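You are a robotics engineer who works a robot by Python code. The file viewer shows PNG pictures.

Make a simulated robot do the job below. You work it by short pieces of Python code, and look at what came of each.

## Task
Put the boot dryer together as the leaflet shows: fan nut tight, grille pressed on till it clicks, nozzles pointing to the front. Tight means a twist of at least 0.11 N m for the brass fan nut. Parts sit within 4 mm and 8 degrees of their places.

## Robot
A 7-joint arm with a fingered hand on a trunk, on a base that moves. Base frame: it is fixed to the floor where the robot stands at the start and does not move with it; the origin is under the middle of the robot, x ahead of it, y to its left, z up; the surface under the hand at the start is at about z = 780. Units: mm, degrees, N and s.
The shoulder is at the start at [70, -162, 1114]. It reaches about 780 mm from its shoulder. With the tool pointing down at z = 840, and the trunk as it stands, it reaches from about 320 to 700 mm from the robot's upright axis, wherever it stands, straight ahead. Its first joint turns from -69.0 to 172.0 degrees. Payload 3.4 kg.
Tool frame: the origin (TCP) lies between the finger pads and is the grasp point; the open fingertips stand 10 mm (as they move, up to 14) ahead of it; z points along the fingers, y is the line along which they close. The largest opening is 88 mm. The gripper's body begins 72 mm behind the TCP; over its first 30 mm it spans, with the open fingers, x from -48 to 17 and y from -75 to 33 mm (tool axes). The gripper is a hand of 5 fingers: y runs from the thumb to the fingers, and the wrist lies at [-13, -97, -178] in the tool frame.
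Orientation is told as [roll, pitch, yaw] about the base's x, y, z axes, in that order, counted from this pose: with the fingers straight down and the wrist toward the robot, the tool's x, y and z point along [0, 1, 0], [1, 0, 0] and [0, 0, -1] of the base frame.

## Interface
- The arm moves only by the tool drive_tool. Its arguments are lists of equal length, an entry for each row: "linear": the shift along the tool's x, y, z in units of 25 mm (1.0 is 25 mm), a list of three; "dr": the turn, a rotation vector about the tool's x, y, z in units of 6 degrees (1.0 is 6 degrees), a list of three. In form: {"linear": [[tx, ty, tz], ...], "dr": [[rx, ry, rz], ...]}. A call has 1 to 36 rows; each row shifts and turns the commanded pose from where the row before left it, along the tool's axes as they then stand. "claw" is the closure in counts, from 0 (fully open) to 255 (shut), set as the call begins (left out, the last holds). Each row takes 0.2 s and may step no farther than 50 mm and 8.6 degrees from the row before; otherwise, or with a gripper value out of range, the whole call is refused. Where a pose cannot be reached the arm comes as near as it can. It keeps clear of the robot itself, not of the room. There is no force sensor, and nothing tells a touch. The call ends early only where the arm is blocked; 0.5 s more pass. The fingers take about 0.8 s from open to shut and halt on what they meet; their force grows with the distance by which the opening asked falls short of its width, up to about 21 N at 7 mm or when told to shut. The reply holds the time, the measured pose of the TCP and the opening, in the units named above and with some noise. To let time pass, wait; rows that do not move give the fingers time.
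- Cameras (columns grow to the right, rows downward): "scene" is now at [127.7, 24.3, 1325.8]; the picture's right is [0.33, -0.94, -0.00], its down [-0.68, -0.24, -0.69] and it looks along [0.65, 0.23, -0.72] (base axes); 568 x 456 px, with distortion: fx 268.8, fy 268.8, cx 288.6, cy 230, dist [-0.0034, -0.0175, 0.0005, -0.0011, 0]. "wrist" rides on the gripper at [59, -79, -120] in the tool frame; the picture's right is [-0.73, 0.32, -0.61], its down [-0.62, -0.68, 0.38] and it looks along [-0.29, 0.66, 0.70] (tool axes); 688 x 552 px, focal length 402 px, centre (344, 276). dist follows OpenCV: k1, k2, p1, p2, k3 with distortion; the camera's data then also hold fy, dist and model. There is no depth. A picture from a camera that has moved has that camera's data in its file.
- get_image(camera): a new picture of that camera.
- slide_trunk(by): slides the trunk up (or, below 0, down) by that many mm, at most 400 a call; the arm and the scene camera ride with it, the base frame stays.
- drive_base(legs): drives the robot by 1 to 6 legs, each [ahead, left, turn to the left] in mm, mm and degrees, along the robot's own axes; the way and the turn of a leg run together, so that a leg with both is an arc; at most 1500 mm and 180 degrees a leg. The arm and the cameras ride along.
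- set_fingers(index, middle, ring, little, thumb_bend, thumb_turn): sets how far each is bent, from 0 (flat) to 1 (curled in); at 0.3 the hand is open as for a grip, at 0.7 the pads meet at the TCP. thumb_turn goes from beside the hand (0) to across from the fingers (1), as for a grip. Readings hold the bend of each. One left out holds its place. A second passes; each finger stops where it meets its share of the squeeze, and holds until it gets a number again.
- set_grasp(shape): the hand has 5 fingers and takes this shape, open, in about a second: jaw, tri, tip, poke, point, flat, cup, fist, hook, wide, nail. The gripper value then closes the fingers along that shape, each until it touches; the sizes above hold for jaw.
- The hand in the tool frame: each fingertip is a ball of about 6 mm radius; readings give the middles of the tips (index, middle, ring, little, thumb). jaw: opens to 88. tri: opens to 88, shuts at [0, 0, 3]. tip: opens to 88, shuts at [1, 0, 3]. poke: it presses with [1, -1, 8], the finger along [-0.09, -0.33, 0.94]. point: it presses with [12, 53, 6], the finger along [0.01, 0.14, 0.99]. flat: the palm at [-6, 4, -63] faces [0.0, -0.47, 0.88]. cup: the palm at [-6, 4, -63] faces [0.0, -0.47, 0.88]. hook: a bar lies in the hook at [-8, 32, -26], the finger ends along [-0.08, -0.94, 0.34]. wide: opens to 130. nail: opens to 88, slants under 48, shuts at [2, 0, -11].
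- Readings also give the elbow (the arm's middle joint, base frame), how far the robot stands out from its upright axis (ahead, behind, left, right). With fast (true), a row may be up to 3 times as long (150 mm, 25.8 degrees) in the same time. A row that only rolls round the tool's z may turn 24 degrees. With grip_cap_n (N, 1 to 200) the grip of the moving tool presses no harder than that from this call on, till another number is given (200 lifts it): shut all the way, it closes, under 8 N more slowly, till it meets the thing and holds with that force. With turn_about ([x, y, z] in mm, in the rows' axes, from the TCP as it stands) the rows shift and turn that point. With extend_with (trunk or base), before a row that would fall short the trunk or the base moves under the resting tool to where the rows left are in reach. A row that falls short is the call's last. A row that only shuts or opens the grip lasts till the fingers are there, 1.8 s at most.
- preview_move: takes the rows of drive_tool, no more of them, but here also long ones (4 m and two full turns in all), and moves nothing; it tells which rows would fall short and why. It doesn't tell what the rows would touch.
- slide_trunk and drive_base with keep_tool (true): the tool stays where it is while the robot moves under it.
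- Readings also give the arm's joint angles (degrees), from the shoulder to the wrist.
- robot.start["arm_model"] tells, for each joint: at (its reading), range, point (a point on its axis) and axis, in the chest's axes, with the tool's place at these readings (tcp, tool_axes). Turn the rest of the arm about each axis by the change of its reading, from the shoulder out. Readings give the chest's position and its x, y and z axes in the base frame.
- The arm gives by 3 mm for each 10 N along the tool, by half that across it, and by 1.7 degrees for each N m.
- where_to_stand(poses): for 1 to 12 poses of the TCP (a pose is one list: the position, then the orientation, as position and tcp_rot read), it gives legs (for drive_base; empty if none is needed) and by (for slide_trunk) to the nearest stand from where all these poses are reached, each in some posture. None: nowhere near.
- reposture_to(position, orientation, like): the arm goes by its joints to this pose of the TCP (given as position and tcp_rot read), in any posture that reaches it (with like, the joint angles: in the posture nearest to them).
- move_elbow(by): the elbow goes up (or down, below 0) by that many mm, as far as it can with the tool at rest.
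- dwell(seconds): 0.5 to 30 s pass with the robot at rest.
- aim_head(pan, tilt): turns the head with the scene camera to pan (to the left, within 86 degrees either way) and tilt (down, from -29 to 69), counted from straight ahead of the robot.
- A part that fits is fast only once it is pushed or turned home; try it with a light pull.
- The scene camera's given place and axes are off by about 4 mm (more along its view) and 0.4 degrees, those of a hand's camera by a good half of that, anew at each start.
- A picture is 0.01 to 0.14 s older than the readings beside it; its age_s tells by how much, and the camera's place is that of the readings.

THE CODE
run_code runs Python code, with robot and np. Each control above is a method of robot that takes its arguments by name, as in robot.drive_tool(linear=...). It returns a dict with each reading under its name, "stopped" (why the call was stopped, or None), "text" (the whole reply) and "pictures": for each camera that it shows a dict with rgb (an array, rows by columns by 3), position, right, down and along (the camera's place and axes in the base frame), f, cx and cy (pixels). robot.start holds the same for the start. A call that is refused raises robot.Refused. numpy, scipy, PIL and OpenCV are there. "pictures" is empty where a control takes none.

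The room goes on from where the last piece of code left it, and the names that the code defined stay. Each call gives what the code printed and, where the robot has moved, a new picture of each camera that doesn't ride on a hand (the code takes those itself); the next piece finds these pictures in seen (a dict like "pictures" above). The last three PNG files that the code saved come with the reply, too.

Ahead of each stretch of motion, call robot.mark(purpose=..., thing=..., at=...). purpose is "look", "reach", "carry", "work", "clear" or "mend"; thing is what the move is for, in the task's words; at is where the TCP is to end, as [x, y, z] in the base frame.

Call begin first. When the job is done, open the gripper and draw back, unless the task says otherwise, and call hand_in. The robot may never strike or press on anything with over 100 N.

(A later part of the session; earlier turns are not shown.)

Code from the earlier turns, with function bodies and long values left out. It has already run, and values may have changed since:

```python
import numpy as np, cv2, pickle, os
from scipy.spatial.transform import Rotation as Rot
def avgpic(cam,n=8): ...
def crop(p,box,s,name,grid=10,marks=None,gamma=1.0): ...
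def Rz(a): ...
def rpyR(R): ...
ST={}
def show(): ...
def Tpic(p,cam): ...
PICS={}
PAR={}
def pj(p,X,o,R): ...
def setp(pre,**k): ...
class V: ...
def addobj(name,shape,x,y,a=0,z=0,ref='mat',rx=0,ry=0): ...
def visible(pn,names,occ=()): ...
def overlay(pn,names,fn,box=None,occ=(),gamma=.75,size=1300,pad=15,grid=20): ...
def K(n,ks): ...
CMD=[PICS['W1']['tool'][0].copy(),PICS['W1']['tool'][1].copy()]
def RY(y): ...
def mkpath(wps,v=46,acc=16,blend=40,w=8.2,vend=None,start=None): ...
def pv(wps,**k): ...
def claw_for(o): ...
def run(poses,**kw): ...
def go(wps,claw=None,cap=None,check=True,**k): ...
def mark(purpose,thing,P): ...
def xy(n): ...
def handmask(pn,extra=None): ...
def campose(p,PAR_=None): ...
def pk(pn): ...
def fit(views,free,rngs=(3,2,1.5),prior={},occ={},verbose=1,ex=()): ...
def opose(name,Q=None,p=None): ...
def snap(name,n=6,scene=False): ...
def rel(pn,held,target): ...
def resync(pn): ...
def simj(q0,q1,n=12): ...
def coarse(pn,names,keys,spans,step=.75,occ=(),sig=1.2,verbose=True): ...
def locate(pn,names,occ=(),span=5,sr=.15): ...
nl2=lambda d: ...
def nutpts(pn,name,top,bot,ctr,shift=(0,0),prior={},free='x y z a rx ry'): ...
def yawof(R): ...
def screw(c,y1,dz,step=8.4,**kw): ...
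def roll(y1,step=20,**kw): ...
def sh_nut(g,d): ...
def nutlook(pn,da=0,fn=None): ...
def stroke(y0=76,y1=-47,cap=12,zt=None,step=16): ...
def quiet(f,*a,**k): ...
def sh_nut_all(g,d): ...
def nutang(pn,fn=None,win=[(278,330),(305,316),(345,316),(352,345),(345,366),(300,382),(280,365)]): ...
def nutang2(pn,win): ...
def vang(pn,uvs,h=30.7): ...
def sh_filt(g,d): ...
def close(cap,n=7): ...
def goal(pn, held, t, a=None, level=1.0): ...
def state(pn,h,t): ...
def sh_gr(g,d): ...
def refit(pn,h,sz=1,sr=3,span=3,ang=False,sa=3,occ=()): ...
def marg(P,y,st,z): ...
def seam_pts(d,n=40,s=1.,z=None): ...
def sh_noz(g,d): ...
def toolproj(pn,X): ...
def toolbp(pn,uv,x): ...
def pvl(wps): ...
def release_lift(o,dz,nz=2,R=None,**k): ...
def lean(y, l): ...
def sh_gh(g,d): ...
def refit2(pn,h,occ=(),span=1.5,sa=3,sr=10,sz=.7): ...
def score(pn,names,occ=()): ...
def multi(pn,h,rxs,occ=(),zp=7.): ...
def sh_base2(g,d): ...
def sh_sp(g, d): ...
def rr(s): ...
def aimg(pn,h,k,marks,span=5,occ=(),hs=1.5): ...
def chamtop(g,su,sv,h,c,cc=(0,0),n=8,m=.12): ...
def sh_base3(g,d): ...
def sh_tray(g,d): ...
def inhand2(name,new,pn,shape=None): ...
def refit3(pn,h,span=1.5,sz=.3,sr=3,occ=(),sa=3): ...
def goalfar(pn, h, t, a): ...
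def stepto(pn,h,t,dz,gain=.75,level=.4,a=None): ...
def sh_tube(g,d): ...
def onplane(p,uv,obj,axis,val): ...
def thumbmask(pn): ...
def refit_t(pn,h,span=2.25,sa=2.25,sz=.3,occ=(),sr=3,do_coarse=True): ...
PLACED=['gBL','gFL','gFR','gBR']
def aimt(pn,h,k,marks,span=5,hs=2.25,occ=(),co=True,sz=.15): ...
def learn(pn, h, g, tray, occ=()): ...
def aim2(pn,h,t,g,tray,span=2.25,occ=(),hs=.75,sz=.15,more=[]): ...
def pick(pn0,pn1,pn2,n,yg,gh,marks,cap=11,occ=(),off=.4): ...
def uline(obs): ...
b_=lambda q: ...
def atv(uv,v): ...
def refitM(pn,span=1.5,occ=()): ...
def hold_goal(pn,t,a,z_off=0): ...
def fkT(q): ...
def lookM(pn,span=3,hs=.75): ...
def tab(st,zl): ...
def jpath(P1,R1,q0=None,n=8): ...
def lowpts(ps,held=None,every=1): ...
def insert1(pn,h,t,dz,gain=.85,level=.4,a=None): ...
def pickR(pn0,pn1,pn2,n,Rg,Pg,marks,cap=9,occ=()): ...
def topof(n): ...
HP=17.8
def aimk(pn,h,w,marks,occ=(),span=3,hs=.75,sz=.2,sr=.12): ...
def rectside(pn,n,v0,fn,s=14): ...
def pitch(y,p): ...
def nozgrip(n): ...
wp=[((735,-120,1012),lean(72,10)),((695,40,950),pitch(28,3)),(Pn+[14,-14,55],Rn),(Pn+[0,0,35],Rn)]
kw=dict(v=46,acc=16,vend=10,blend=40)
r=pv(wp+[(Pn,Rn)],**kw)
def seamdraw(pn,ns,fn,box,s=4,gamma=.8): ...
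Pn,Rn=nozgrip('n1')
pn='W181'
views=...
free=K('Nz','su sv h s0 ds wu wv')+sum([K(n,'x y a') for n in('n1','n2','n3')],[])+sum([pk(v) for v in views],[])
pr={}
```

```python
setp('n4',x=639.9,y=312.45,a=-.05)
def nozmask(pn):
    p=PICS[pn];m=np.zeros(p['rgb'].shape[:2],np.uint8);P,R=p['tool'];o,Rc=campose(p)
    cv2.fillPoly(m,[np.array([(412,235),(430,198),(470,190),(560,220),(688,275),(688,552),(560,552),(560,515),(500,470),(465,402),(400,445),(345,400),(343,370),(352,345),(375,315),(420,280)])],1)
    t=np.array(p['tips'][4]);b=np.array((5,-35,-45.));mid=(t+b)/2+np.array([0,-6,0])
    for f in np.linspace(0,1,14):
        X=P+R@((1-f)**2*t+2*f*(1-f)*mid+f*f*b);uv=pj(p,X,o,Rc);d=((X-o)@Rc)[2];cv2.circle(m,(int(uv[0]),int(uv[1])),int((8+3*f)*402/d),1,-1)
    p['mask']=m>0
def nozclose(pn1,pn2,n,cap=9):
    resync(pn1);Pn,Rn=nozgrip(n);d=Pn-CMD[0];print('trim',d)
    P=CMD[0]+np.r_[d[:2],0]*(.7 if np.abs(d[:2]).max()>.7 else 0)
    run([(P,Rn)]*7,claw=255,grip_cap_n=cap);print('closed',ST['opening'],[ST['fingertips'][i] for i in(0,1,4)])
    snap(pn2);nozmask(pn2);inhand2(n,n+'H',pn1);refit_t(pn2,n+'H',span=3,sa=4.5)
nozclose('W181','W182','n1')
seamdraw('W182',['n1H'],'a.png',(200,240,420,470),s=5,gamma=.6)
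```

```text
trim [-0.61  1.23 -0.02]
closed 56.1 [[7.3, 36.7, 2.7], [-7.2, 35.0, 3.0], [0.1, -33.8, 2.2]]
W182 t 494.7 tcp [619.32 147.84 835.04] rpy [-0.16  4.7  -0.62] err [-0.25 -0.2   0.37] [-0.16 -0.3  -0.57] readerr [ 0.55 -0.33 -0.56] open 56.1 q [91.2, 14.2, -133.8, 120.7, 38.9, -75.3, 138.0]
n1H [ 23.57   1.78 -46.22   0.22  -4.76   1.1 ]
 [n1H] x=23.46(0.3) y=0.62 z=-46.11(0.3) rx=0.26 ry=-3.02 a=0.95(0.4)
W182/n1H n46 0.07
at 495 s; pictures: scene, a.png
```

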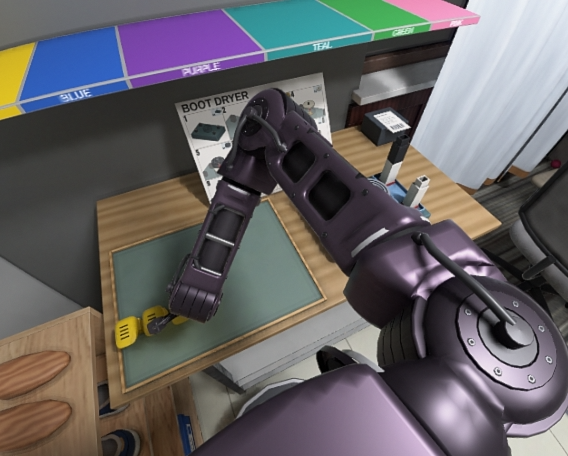

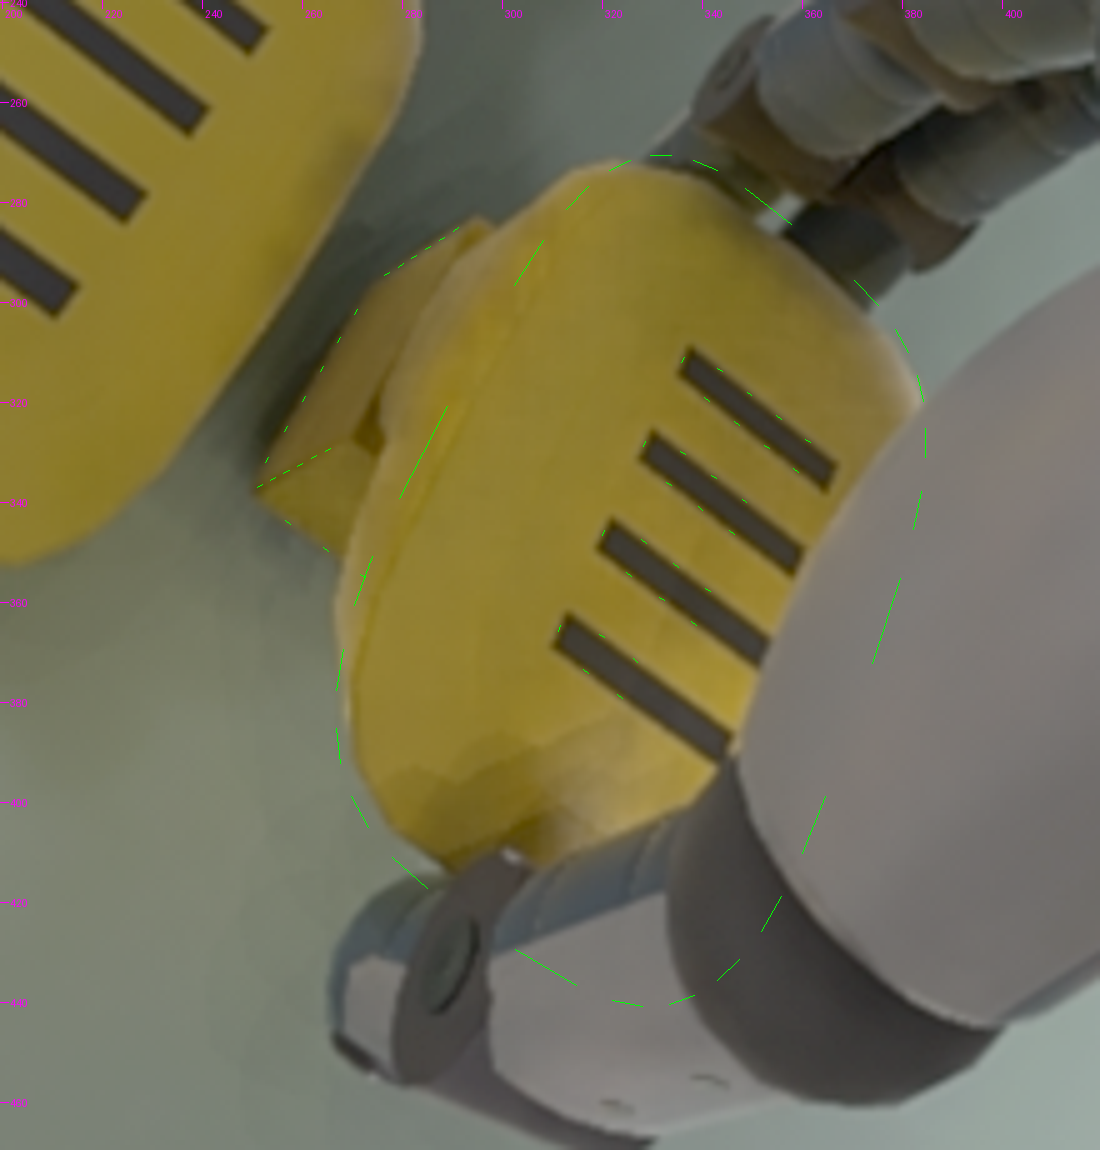

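```python
mark('carry','nozzle',topof('wFR')+[-20,0,48])
go([(CMD[0]+[0,-2,14],None)],v=5,acc=3,vend=5)
snap('W183');nozmask('W183');refit_t('W183','n1H',span=3,sa=4.5,sz=1.5);print(ST['fingertips'])
seamdraw('W183',['n1H'],'a.png',(200,240,420,470),s=5,gamma=.6)
```

```text
W183 t 495.9 tcp [619.69 145.93 848.57] rpy [-0.11  4.79 -0.57] err [ 0.13 -0.11 -0.09] [-0.11 -0.21 -0.53] readerr [-0.92  0.27 -0.96] open 56.6 q [93.1, 15.2, -132.8, 122.8, 40.4, -75.9, 137.3]
 [n1H] x=22.18(0.6) y=1.80 z=-45.50(0.5) rx=1.04 ry=-2.40(0.3) a=0.65(0.4)
W183/n1H n47 0.04
[[7.3, 36.7, 2.7], [-7.2, 35.0, 3.0], [-21.0, -4.9, -55.1], [-30.8, -4.1, -59.8], [0.1, -33.8, 2.2]]
at 496 s; pictures: scene, a.png
```

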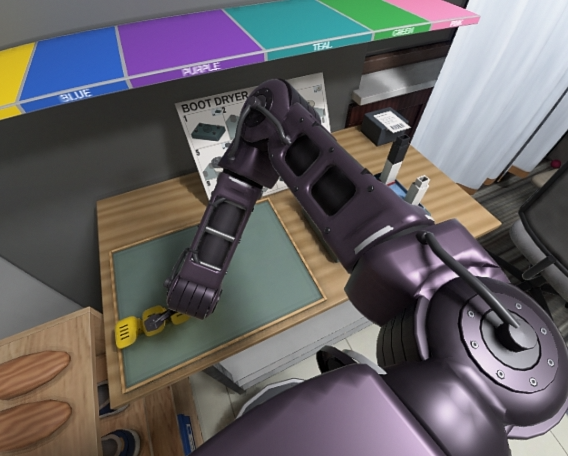

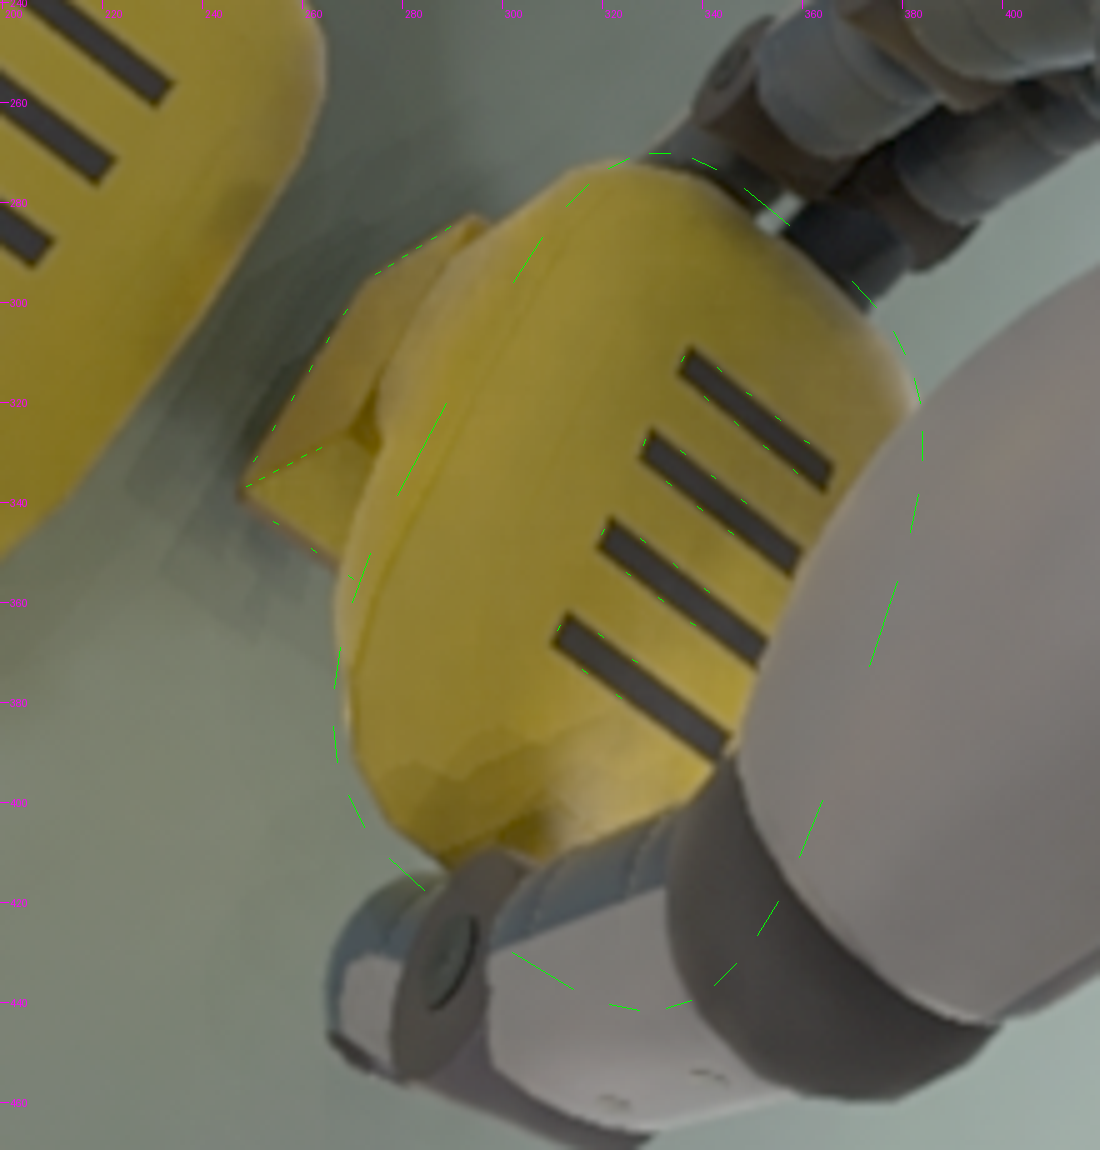

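```python
setp('n1H',z=-46.1);refit_t('W183','n1H',sz=.12,do_coarse=False)
resync('W183')
t=topof('wFR');P,R=goalfar('W183','n1H',t+[0,0,HP+25],.3);print(t,P,rpyR(R))
wp=[((626,128,885),None),((678,-30,990),R),((655,-225,1032),R),(P+[3,14,10],R),(P,R)]
kw=dict(v=42,acc=12,vend=9,blend=35)
r=pv(wp+[(P-[0,0,46],R)],**kw)
if 'every row' in r['text']:
    go(wp,**kw);snap('W184');pn='W184';nozmask(pn)
    overlay(pn,['n1H','wFR','gFR','tBS','grL','wBR','kBR'],'a.png',box=(0,0,688,552))
```

```text
[n1H] x=22.99(0.3) y=1.60 z=-46.08 rx=1.16 ry=-2.72 a=0.63(0.4)
W183/n1H n47 0.10
[ 643.1  -431.98  922.66] [ 622.32 -432.51 1012.61] [-1.16  2.72 -0.36]
21 rows: every row is in reach
fingertips at the last pose, as now bent (base frame): [[735.0, -262.0, 965.0], [737.0, -276.0, 965.0], [705.0, -296.0, 1025.0], [707.0, -305.0, 1029.0], [669.0, -284.0, 969.0]]
W184 t 501.0 tcp [ 618.25 -432.29 1015.77] rpy [-1.54  2.47 -0.41] err [-4.07  0.22  3.16] [-0.37 -0.25 -0.03] readerr [-3.31  0.8   1.59] open 56.0 q [110.9, 114.9, -99.1, 90.9, 87.8, -66.0, -14.0]
at 501 s; pictures: scene, a.png
```

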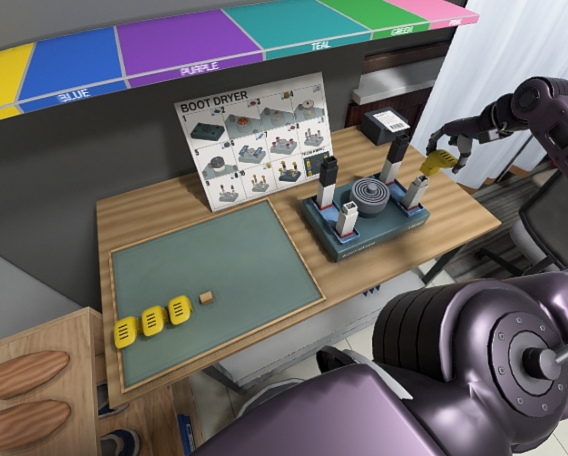

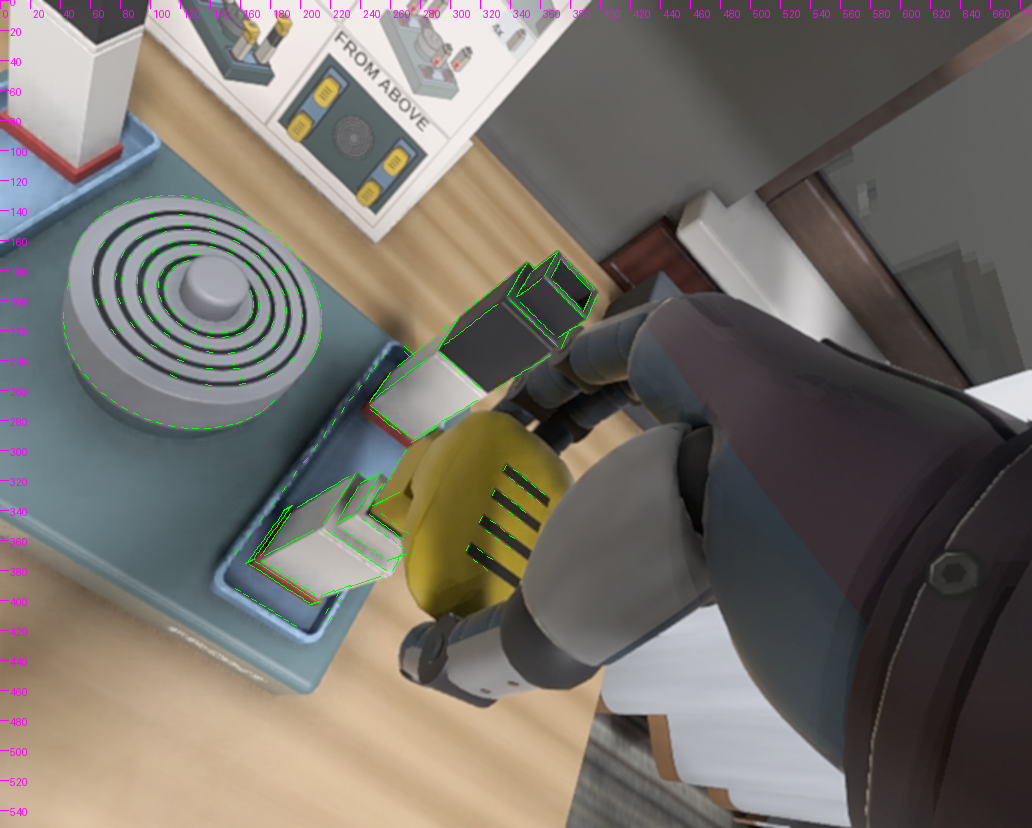

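```python
def aimn(pn,h,w,marks,occ=(),span=3,hs=.75,sz=.1,sr=.12,free_w=False):
    nozmask(pn);refit_t(pn,h,span=hs,sa=1.5,sz=sz);m=PICS[pn]['mask'];handmask(pn);PICS[pn]['mask']|=m
    locate(pn,[w]+marks,occ=[h]+list(occ),span=span,sr=sr)
    if free_w:
        fit({pn:[w]},K(w,'x y rx ry a'),rngs=(2,1.5),prior={k:(PAR[k],.3 if k[-2]=='.' and k[-1]!='a' else .5) for k in K(w,'x y rx ry a')},occ={pn:[h]+list(occ)})
    t=topof(w);state(pn,h,t);return t
t=aimn('W184','n1H','wFR',['gFR','tBS','grL','wBR','kBR'],span=4.5,free_w=True)
overlay('W184',['n1H','wFR','gFR','tBS'],'a.png',box=(130,260,400,450))
s=Tpic(avgpic('scene',8),'scene');crop(s,(160,270,240,330),14,'b.png',grid=10)
```

```text
[n1H] x=21.36 y=2.13 z=-46.09 rx=1.19 ry=-1.32 a=1.09(0.3)
W184/n1H n44 0.08
coarse W184 [0.75 0.   0.  ] 5.7
 [W184] tx=0.08 ty=-0.69 tz=-1.61 rx=0.25 ry=-0.24 rz=-0.06
W184/wFR n124 0.35 | W184/gFR n63 0.35 | W184/tBS n31 0.37 | W184/grL n214 0.17 | W184/wBR n61 0.28 | W184/kBR n119 0.34
  tool-cmd [-3.54 -0.01  1.58] rpy [-1.28  2.23 -0.46]
 [wFR] x=-51.38 y=-104.81 rx=0.58 ry=0.34 a=0.91
W184/wFR n115 0.17
  to target [  4.84  -0.52 -44.61] tilt/yaw [-0.07  0.91  0.65] tips
at 501 s; pictures: a.png, b.png
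```

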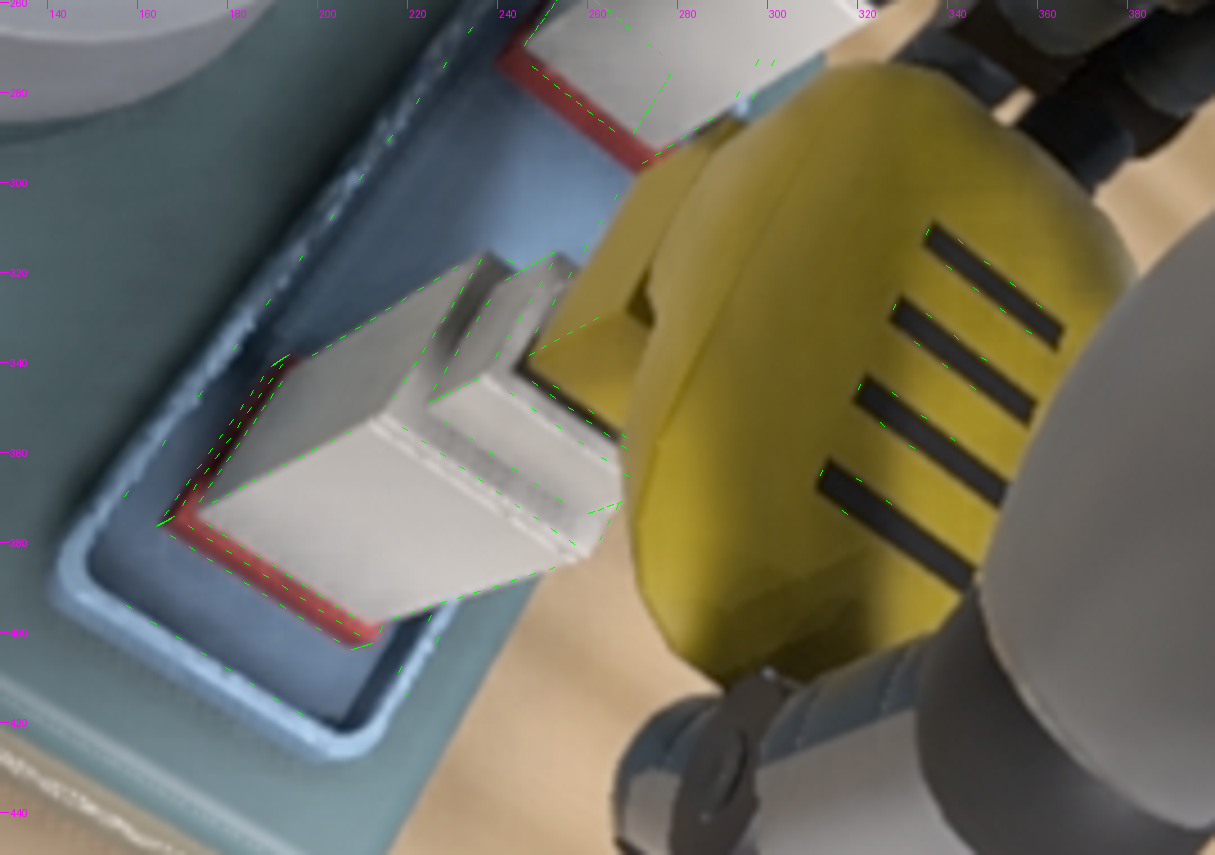

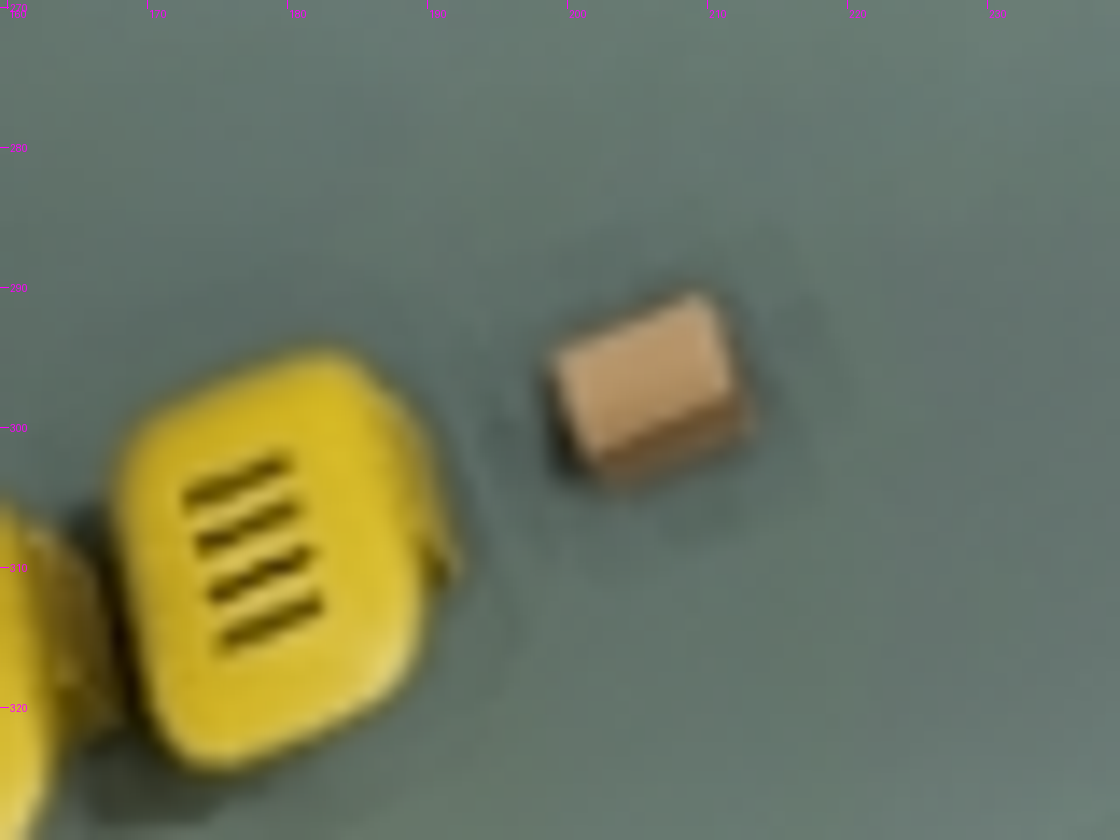

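```python
aW=PAR['base.a']+PAR['wFR.a']
P,R=stepto('W184','n1H',t,HP+3,gain=.85,level=.6,a=aW*.7)
go([(P+[0,0,6],R),(P,R)],v=9,acc=6,vend=3,blend=4)
snap('W185');t=aimn('W185','n1H','wFR',['gFR','tBS','grL','wBR','kBR'],span=2.25)
overlay('W185',['n1H','wFR','gFR','tBS'],'a.png',box=(130,260,400,450),occ=['wBR'])
```

```text
W185 t 502.3 tcp [ 623.13 -431.4   991.  ] rpy [-1.5   1.72 -0.63] err [-2.85  1.57  2.39] [-0.39 -0.45 -0.2 ] readerr [-3.76  1.83  1.9 ] open 54.4 q [110.8, 115.3, -103.9, 90.6, 87.9, -60.5, -14.3]
 [n1H] x=21.06 y=2.02 z=-46.11 rx=1.76 ry=-0.61 a=0.59(0.4)
W185/n1H n49 0.14
coarse W185 [-1.5  -0.75  0.75] 5.72
 [W185] tx=-1.21 ty=-1.22 tz=-0.50 rx=0.20 ry=-0.14 rz=-0.07
W185/wFR n86 0.15 | W185/gFR n63 0.36 | W185/tBS n33 0.29 | W185/grL n215 0.20 | W185/wBR n63 0.27 | W185/kBR n112 0.39
  tool-cmd [-3.85  0.68  1.85] rpy [-1.3   1.59 -0.7 ]
  to target [  1.27  -0.54 -21.09] tilt/yaw [ 0.48  0.98 -0.1 ] tips
at 502 s; pictures: scene, a.png
```

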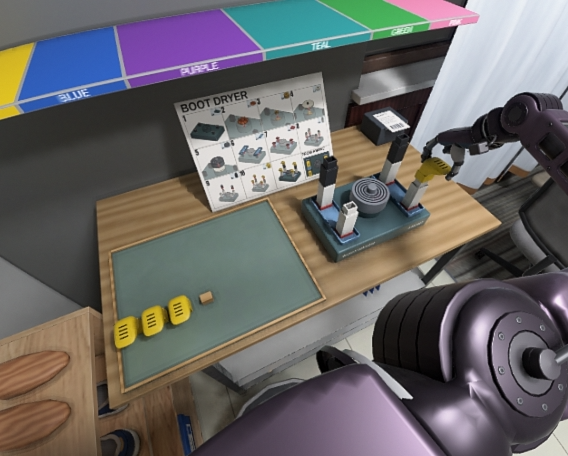

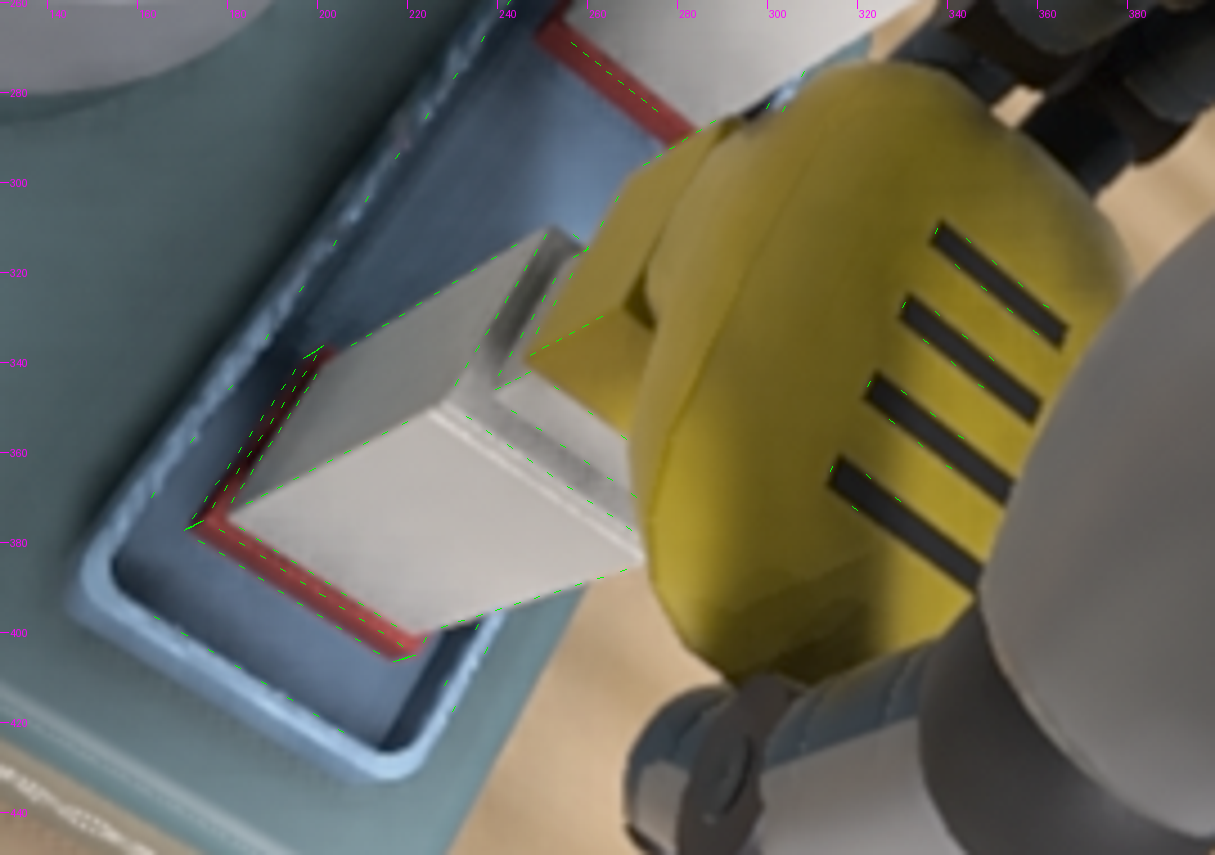

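```python
setp('n1H',z=-45.4);nozmask('W185');refit_t('W185','n1H',sz=.4,do_coarse=False);state('W185','n1H',t)
insert1('W185','n1H',t,HP-4.5,gain=.85,level=.5,a=aW*.7)
snap('W186');t=aimn('W186','n1H','wFR',['gFR','tBS','grL','wBR','kBR'],span=2.25,sz=.4);print(ST['fingertips'])
overlay('W186',['n1H','wFR','gFR','tBS'],'a.png',box=(130,260,400,450),occ=['wBR'])
```

```text
[n1H] x=20.90(0.3) y=2.10 z=-45.83(0.3) rx=1.75 ry=-0.63 a=0.48(0.4)
W185/n1H n49 0.18
  to target [  1.41  -0.62 -21.38] tilt/yaw [ 0.47  0.95 -0.21] tips 
W186 t 504.0 tcp [ 622.9  -433.22  983.45] rpy [-1.55  1.35  0.03] err [-3.91  0.37  3.08] [-0.21 -0.35 -0.34] readerr [-3.01  0.43  1.53] open 54.4 q [111.0, 115.5, -105.5, 90.1, 88.6, -58.5, -15.9]
 [n1H] x=20.91(0.3) y=2.24 z=-46.12(0.3) rx=1.84 ry=-0.67 a=0.41(0.4)
W186/n1H n46 0.13
coarse W186 [-0.75  0.75  0.75] 5.79
 [W186] tx=-0.61 ty=-0.09 tz=-1.20 rx=0.14 ry=-0.26 rz=-0.00
W186/wFR n71 0.11 | W186/gFR n63 0.33 | W186/tBS n32 0.40 | W186/grL n213 0.19 | W186/wBR n59 0.33 | W186/kBR n112 0.39
  tool-cmd [-3.99  0.57  2.08] rpy [-1.42  1.09  0.03]
  to target [  0.33  -0.19 -13.24] tilt/yaw [0.42 0.42 0.44] tips 
[[7.6, 34.4, 3.8], [-6.9, 33.5, 2.8], [-22.3, -3.0, -54.8], [-30.8, -4.1, -59.8], [0.7, -32.5, 2.4]]
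at 504 s; pictures: scene, a.png
```

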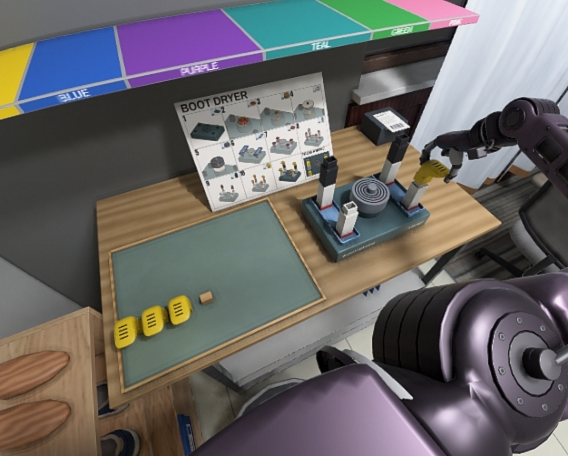

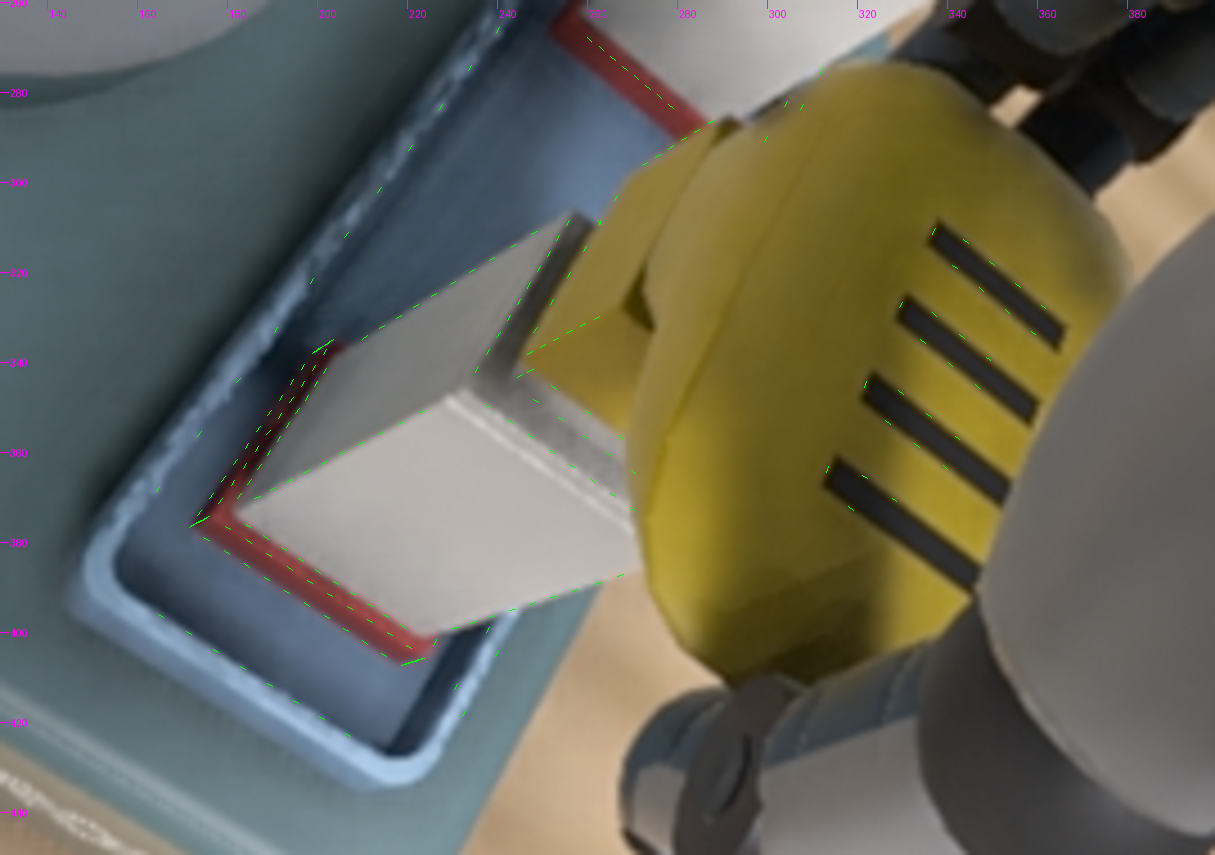

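```python
d=rel('W186','n1H',t)
go([(CMD[0]+[d[0]*.4,d[1]*.4,d[2]-2.3],None)],v=6,acc=4,vend=2.5)
snap('W187');t=aimn('W187','n1H','wFR',['gFR','tBS','grL','wBR','kBR'],span=3,sz=.4,hs=1.5);print(ST['fingertips'])
overlay('W187',['n1H','wFR','gFR','tBS'],'a.png',box=(130,260,400,450),occ=['wBR'])
```

```text
W187 t 505.4 tcp [ 624.32 -432.66  970.61] rpy [-1.65  0.86  0.18] err [-2.62  1.    5.78] [-0.3  -0.84 -0.2 ] readerr [-1.79  1.42  4.87] open 53.2 q [112.0, 115.5, -108.2, 89.4, 88.7, -56.3, -16.7]
 [n1H] x=17.64(0.3) y=1.89 z=-45.80(0.3) rx=1.67 ry=2.83 a=-0.45(0.4)
W187/n1H n44 0.12
coarse W187 [ 0.75 -0.75  0.  ] 5.76
 [W187] tx=-0.43 ty=-1.17 tz=-0.63 rx=0.24 ry=-0.24 rz=-0.02
W187/wFR n44 0.63 | W187/gFR n63 0.71 | W187/tBS n33 0.38 | W187/grL n213 0.21 | W187/wBR n58 0.21 | W187/kBR n118 0.37
  tool-cmd [-2.58  0.3   5.22] rpy [-1.42  0.62  0.16]
  to target [ 1.68  0.48 -1.37] tilt/yaw [ 0.23  3.45 -0.32] tips 
[[6.5, 33.8, 3.2], [-7.1, 32.5, 3.1], [-22.3, -3.0, -54.8], [-30.8, -4.1, -59.8], [-0.1, -31.7, 2.3]]
at 505 s; pictures: scene, a.png
```

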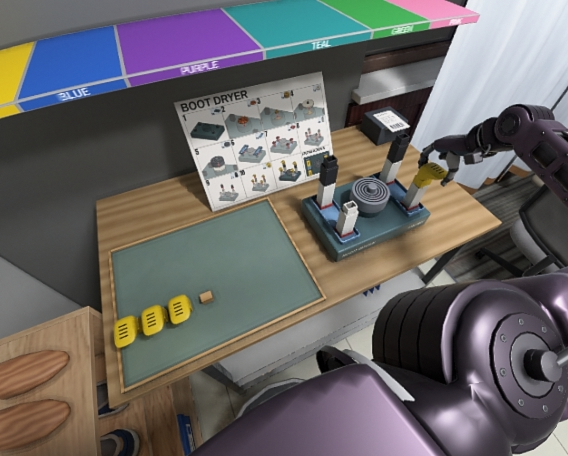

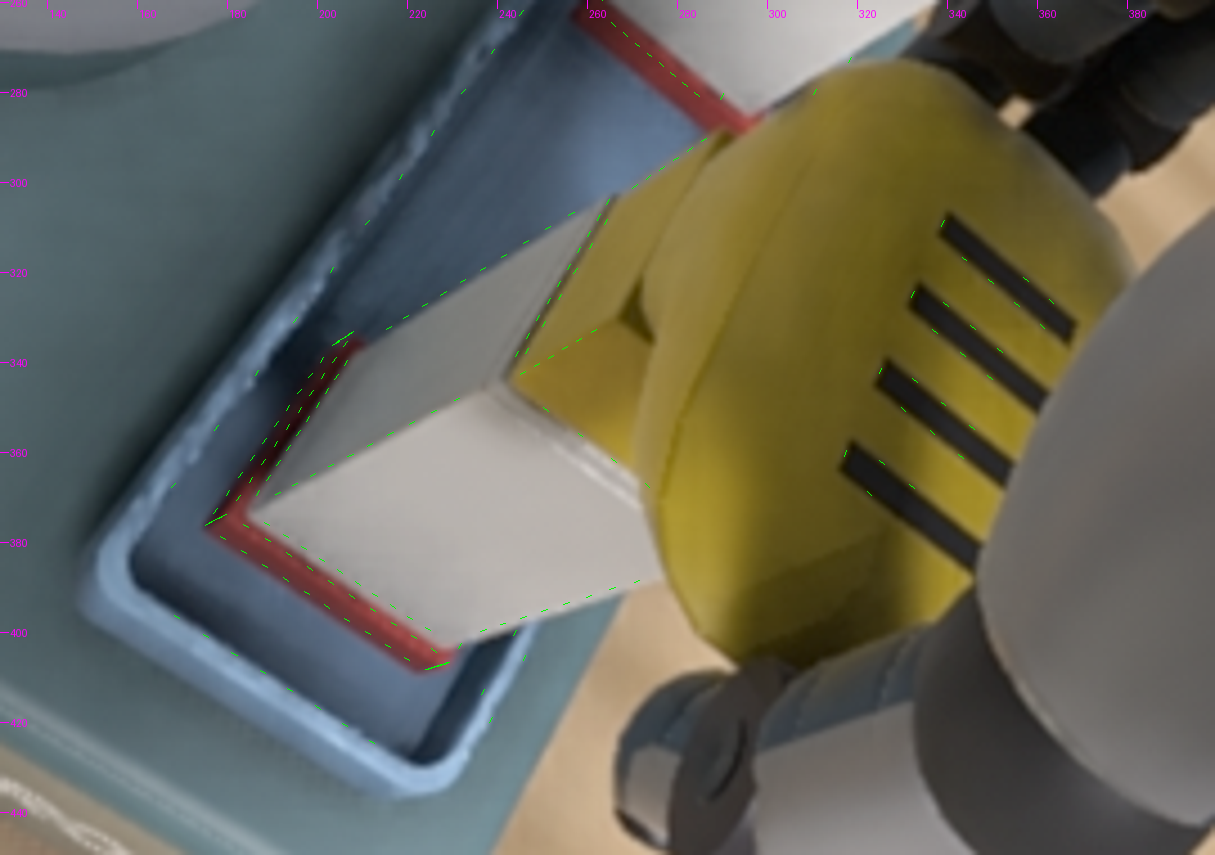

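```python
addobj('nFR','Nz',0,0,0,74,ref='wFR');PLACED.append('nFR')
mark('clear','nozzle',CMD[0]+[0,0,48])
ps=[(CMD[0]+[0,0,2.],CMD[1].copy())]*3;ps+=mkpath([(CMD[0]+[0,0,48],None)],v=26,acc=10,vend=20,start=ps[-1])
run(ps,claw=claw_for(78),grip_cap_n=200)
snap('W188');pn='W188';handmask(pn);locate(pn,['gFR','tBS','grL','wBR','kBR'],occ=['nFR','wFR'],span=3);resync(pn)
def seatcheck(pn,n,w,occ=()):
    coarse(pn,[n],K(n,'x y ry'),[1.5,1.5,4.5],step=[.75,.75,.75],verbose=False,occ=occ)
    fit({pn:[n,w]},K(n,'x y z a rx ry')+K(w,'rx ry'),rngs=(2.5,2,1.5),prior={n+'.x':(0,.6),n+'.y':(0,.6),w+'.rx':(0,1),w+'.ry':(0,1)},occ={pn:occ})
seatcheck(pn,'nFR','wFR')
overlay(pn,['nFR','wFR','gFR'],'a.png',box=(120,260,400,480))
```

```text
W188 t 507.2 tcp [ 623.47 -431.5  1015.57] rpy [-1.56  1.26  0.01] err [-3.47  2.16  2.74] [-0.22 -0.43 -0.36] readerr [-3.75  0.96  3.17] open 78.3 q [109.9, 114.7, -98.4, 90.6, 88.8, -64.7, -14.7]
coarse W188 [-0.75 -0.75  2.25] 5.79
 [W188] tx=-1.08(0.3) ty=-2.01(0.3) tz=-0.16 rx=0.29 ry=-0.26 rz=0.07
W188/gFR n64 0.60 | W188/tBS n33 0.19 | W188/grL n216 0.20 | W188/wBR n61 0.24 | W188/kBR n103 0.38
  tool-cmd [-3.93  0.85  2.62] rpy [-1.28  1.    0.09]
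 [nFR] x=-0.70(0.4) y=-0.01 z=75.00(0.6) a=-1.63(0.3) rx=0.50 ry=2.45(0.3) [wFR] rx=0.40 ry=-1.62
W188/nFR n59 0.21 | W188/wFR n45 0.26
at 507 s; pictures: scene, a.png
```

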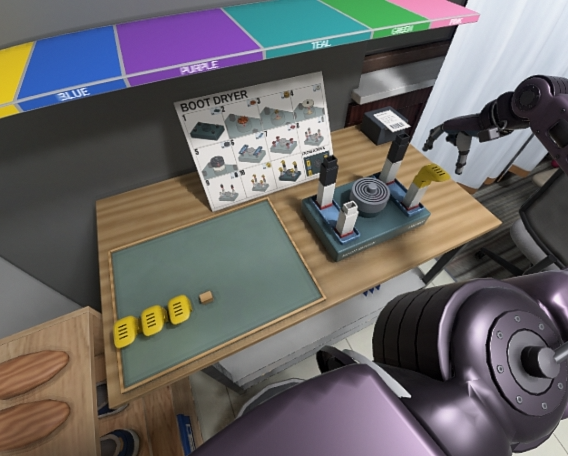

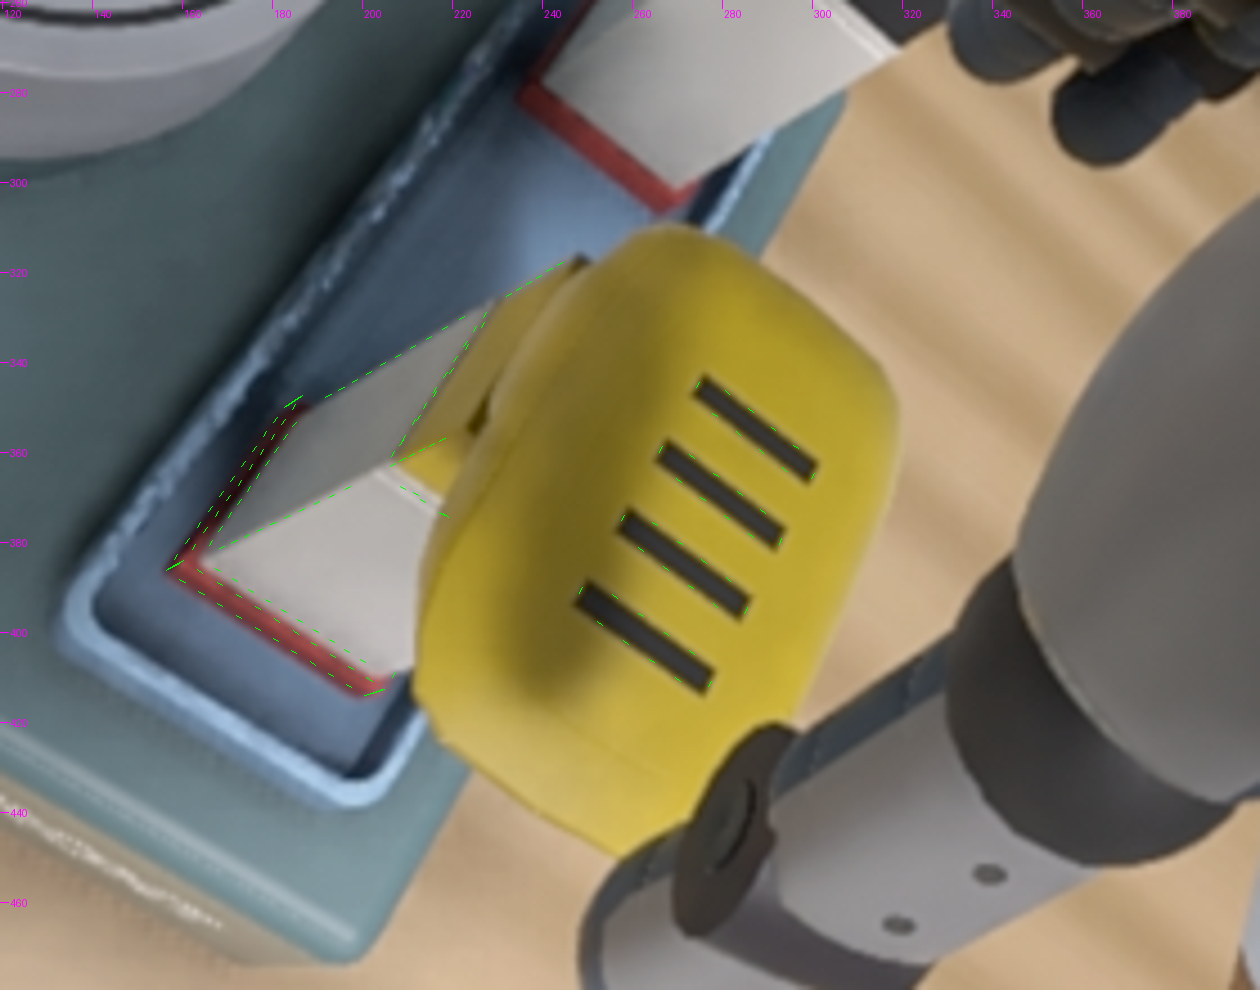

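```python
def seatcheck(pn,n,w,occ=(),co=True):
    if co:coarse(pn,[n],K(n,'x y ry'),[1.5,1.5,4.5],step=[.75,.75,.75],verbose=False,occ=occ)
    fit({pn:[n,w]},K(n,'x y z a rx ry')+K(w,'x y a rx ry'),rngs=(2.5,2,1.5),prior={n+'.x':(0,.6),n+'.y':(0,.6),w+'.rx':(0,1),w+'.ry':(0,1),w+'.x':(PAR[w+'.x'],.6),w+'.y':(PAR[w+'.y'],.6)},occ={pn:occ})
seatcheck('W188','nFR','wFR',co=False)
def tonoz(n,wp0,pn0,pn1,marks):
    Pn,Rn=nozgrip(n)
    wp=wp0+[(Pn+[14,-18,58],Rn),(Pn+[0,0,35],Rn)]
    kw=dict(v=46,acc=16,vend=10,blend=40)
    r=pv(wp+[(Pn,Rn)],**kw);assert 'every row' in r['text']
    mark('reach','nozzle',Pn)
    go(wp,**kw);snap(pn0);locate(pn0,marks,span=3.75);resync(pn0)
    d=CMD[0]-Pn;print('off',d);assert np.abs(d[:2]).max()<5 and d[2]>28
    go([(np.r_[Pn[:2],CMD[0][2]-10],Rn),(Pn,Rn)],v=13,acc=8,vend=5,blend=5)
    snap(pn1);locate(pn1,marks,span=3);print(PICS[pn1]['tool'][0]-Pn)
    seamdraw(pn1,[n],'a.png',(80,190,440,530),s=3)
tonoz('n2',[((650,-240,1022),pitch(0,4)),((675,-20,985),pitch(0,5))],'W189','W190',['n2','n3','n4'])
```

```text
[nFR] x=-0.73(0.5) y=-0.08 z=74.91(0.6) a=-0.80(0.4) rx=0.36 ry=1.46(0.5) [wFR] x=-52.51 y=-104.67 a=0.10(0.3) rx=0.49 ry=-0.67(0.3)
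W188/nFR n59 0.22 | W188/wFR n51 0.08
19 rows: every row is in reach
fingertips at the last pose, as now bent (base frame): [[601.0, 358.0, 824.0], [604.0, 345.0, 825.0], [562.0, 320.0, 878.0], [563.0, 311.0, 884.0], [514.0, 331.0, 833.0]]
W189 t 511.5 tcp [625.02 201.28 868.72] rpy [-0.36  4.89 -0.4 ] err [ 5.57 -1.82 -0.93] [-0.36 -0.11 -0.32] readerr [ 5.77  0.14 -1.94] open 78.3 q [95.4, 7.4, -127.2, 115.9, 50.1, -75.4, 133.7]
coarse W189 [ 0.    0.   -0.75] 6.05
 [W189] tx=0.28(0.3) ty=0.13 tz=-1.15 rx=-0.02 ry=-0.06 rz=0.05
W189/n2 n58 0.12 | W189/n3 n40 0.09 | W189/n4 n52 0.04
  tool-cmd [ 6.03 -1.68 -1.99] rpy [-0.38  4.83 -0.36]
off [ 6.03 -1.68 33.01]
Traceback (most recent call last):
  File "code259", line 16, in <module>
    tonoz('n2',[((650,-240,1022),pitch(0,4)),((675,-20,985),pitch(0,5))],'W189','W190',['n2','n3','n4'])
    ~~~~~^^^^^^^^^^^^^^^^^^^^^^^^^^^^^^^^^^^^^^^^^^^^^^^^^^^^^^^^^^^^^^^^^^^^^^^^^^^^^^^^^^^^^^^^^^^^^^^
  File "code259", line 12, in tonoz
    d=CMD[0]-Pn;print('off',d);assert np.abs(d[:2]).max()<5 and d[2]>28
                                      ^^^^^^^^^^^^^^^^^^^^^^^^^^^^^^^^^
AssertionError
at 512 s; pictures: scene
```

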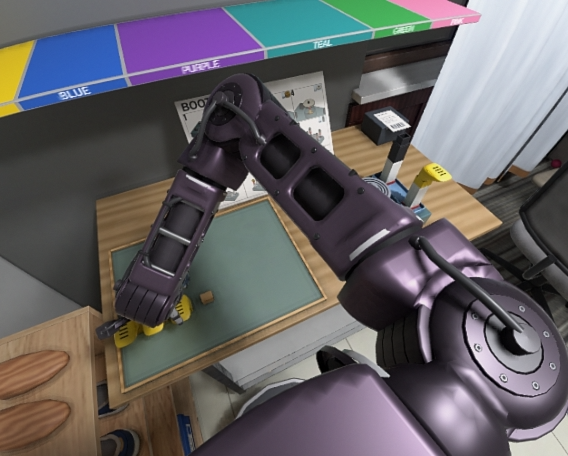

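```python
def nozdown(n,pn1,marks):
    Pn,Rn=nozgrip(n)
    go([(np.r_[Pn[:2],CMD[0][2]-10],Rn),(Pn,Rn)],v=13,acc=8,vend=5,blend=4)
    snap(pn1);locate(pn1,marks,span=3);d=PICS[pn1]['tool'][0]-Pn;print(d);assert np.abs(d).max()<3
def nozlift(n,pn,w):
    mark('carry','nozzle',topof(w)+[-20,0,48])
    go([(CMD[0]+[0,0,20],None)],v=6,acc=3,vend=6)
    snap(pn);nozmask(pn);refit_t(pn,n+'H',span=3,sa=4.5,sz=.3);print(ST['fingertips'][:2],ST['fingertips'][4])
    seamdraw(pn,[n+'H'],'a.png',(200,240,420,470),s=4,gamma=.6)
nozdown('n2','W190',['n2','n3','n4'])
nozclose('W190','W191','n2')
if 52<ST['opening']<62: nozlift('n2','W192','wFL')
```

```text
W190 t 513.7 tcp [616.75 202.42 833.88] rpy [-0.3   4.87 -0.29] err [-2.7  -0.69 -0.77] [-0.3  -0.13 -0.22] readerr [-1.57  0.85 -2.14] open 78.3 q [90.7, 5.2, -130.0, 112.9, 46.0, -75.0, 136.4]
coarse W190 [0.75 0.75 0.  ] 5.98
 [W190] tx=0.89 ty=1.05 tz=-0.55 rx=-0.05 ry=-0.00 rz=-0.03
W190/n2 n46 0.05 | W190/n3 n40 0.05 | W190/n4 n57 0.12
  tool-cmd [-1.83  0.22 -1.26] rpy [-0.35  4.87 -0.32]
[-1.83  0.22 -1.26]
trim [ 1.83 -0.22  1.26]
closed 56.0 [[8.1, 36.1, 2.9], [-6.8, 34.8, 3.4], [-0.1, -33.5, 2.0]]
W191 t 515.5 tcp [620.13 203.27 836.16] rpy [-0.38  4.71 -0.3 ] err [1.23 0.1  2.78] [-0.38 -0.29 -0.21] readerr [-0.11 -0.15  0.82] open 56.0 q [90.8, 5.3, -129.9, 112.7, 46.0, -74.9, 136.2]
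n2H [ 26.02   0.16 -44.69   0.35  -4.87   0.26]
 [n2H] x=23.06(0.4) y=0.28 z=-44.80(0.3) rx=0.33 ry=-3.15 a=0.56(0.4)
W191/n2H n43 0.06
W192 t 517.0 tcp [618.12 205.3  854.18] rpy [-0.18  4.77 -0.41] err [-0.78  2.13  0.8 ] [-0.18 -0.23 -0.35] readerr [-1.28  0.54  0.42] open 56.4 q [93.2, 6.1, -127.9, 115.3, 48.3, -76.2, 135.6]
 [n2H] x=22.50(0.3) y=0.82 z=-44.96(0.3) rx=0.90 ry=-2.84 a=0.67(0.4)
W192/n2H n41 0.08
[[8.1, 36.1, 2.9], [-6.8, 34.8, 3.4]] [-0.1, -33.5, 2.0]
at 517 s; pictures: scene, a.png
```

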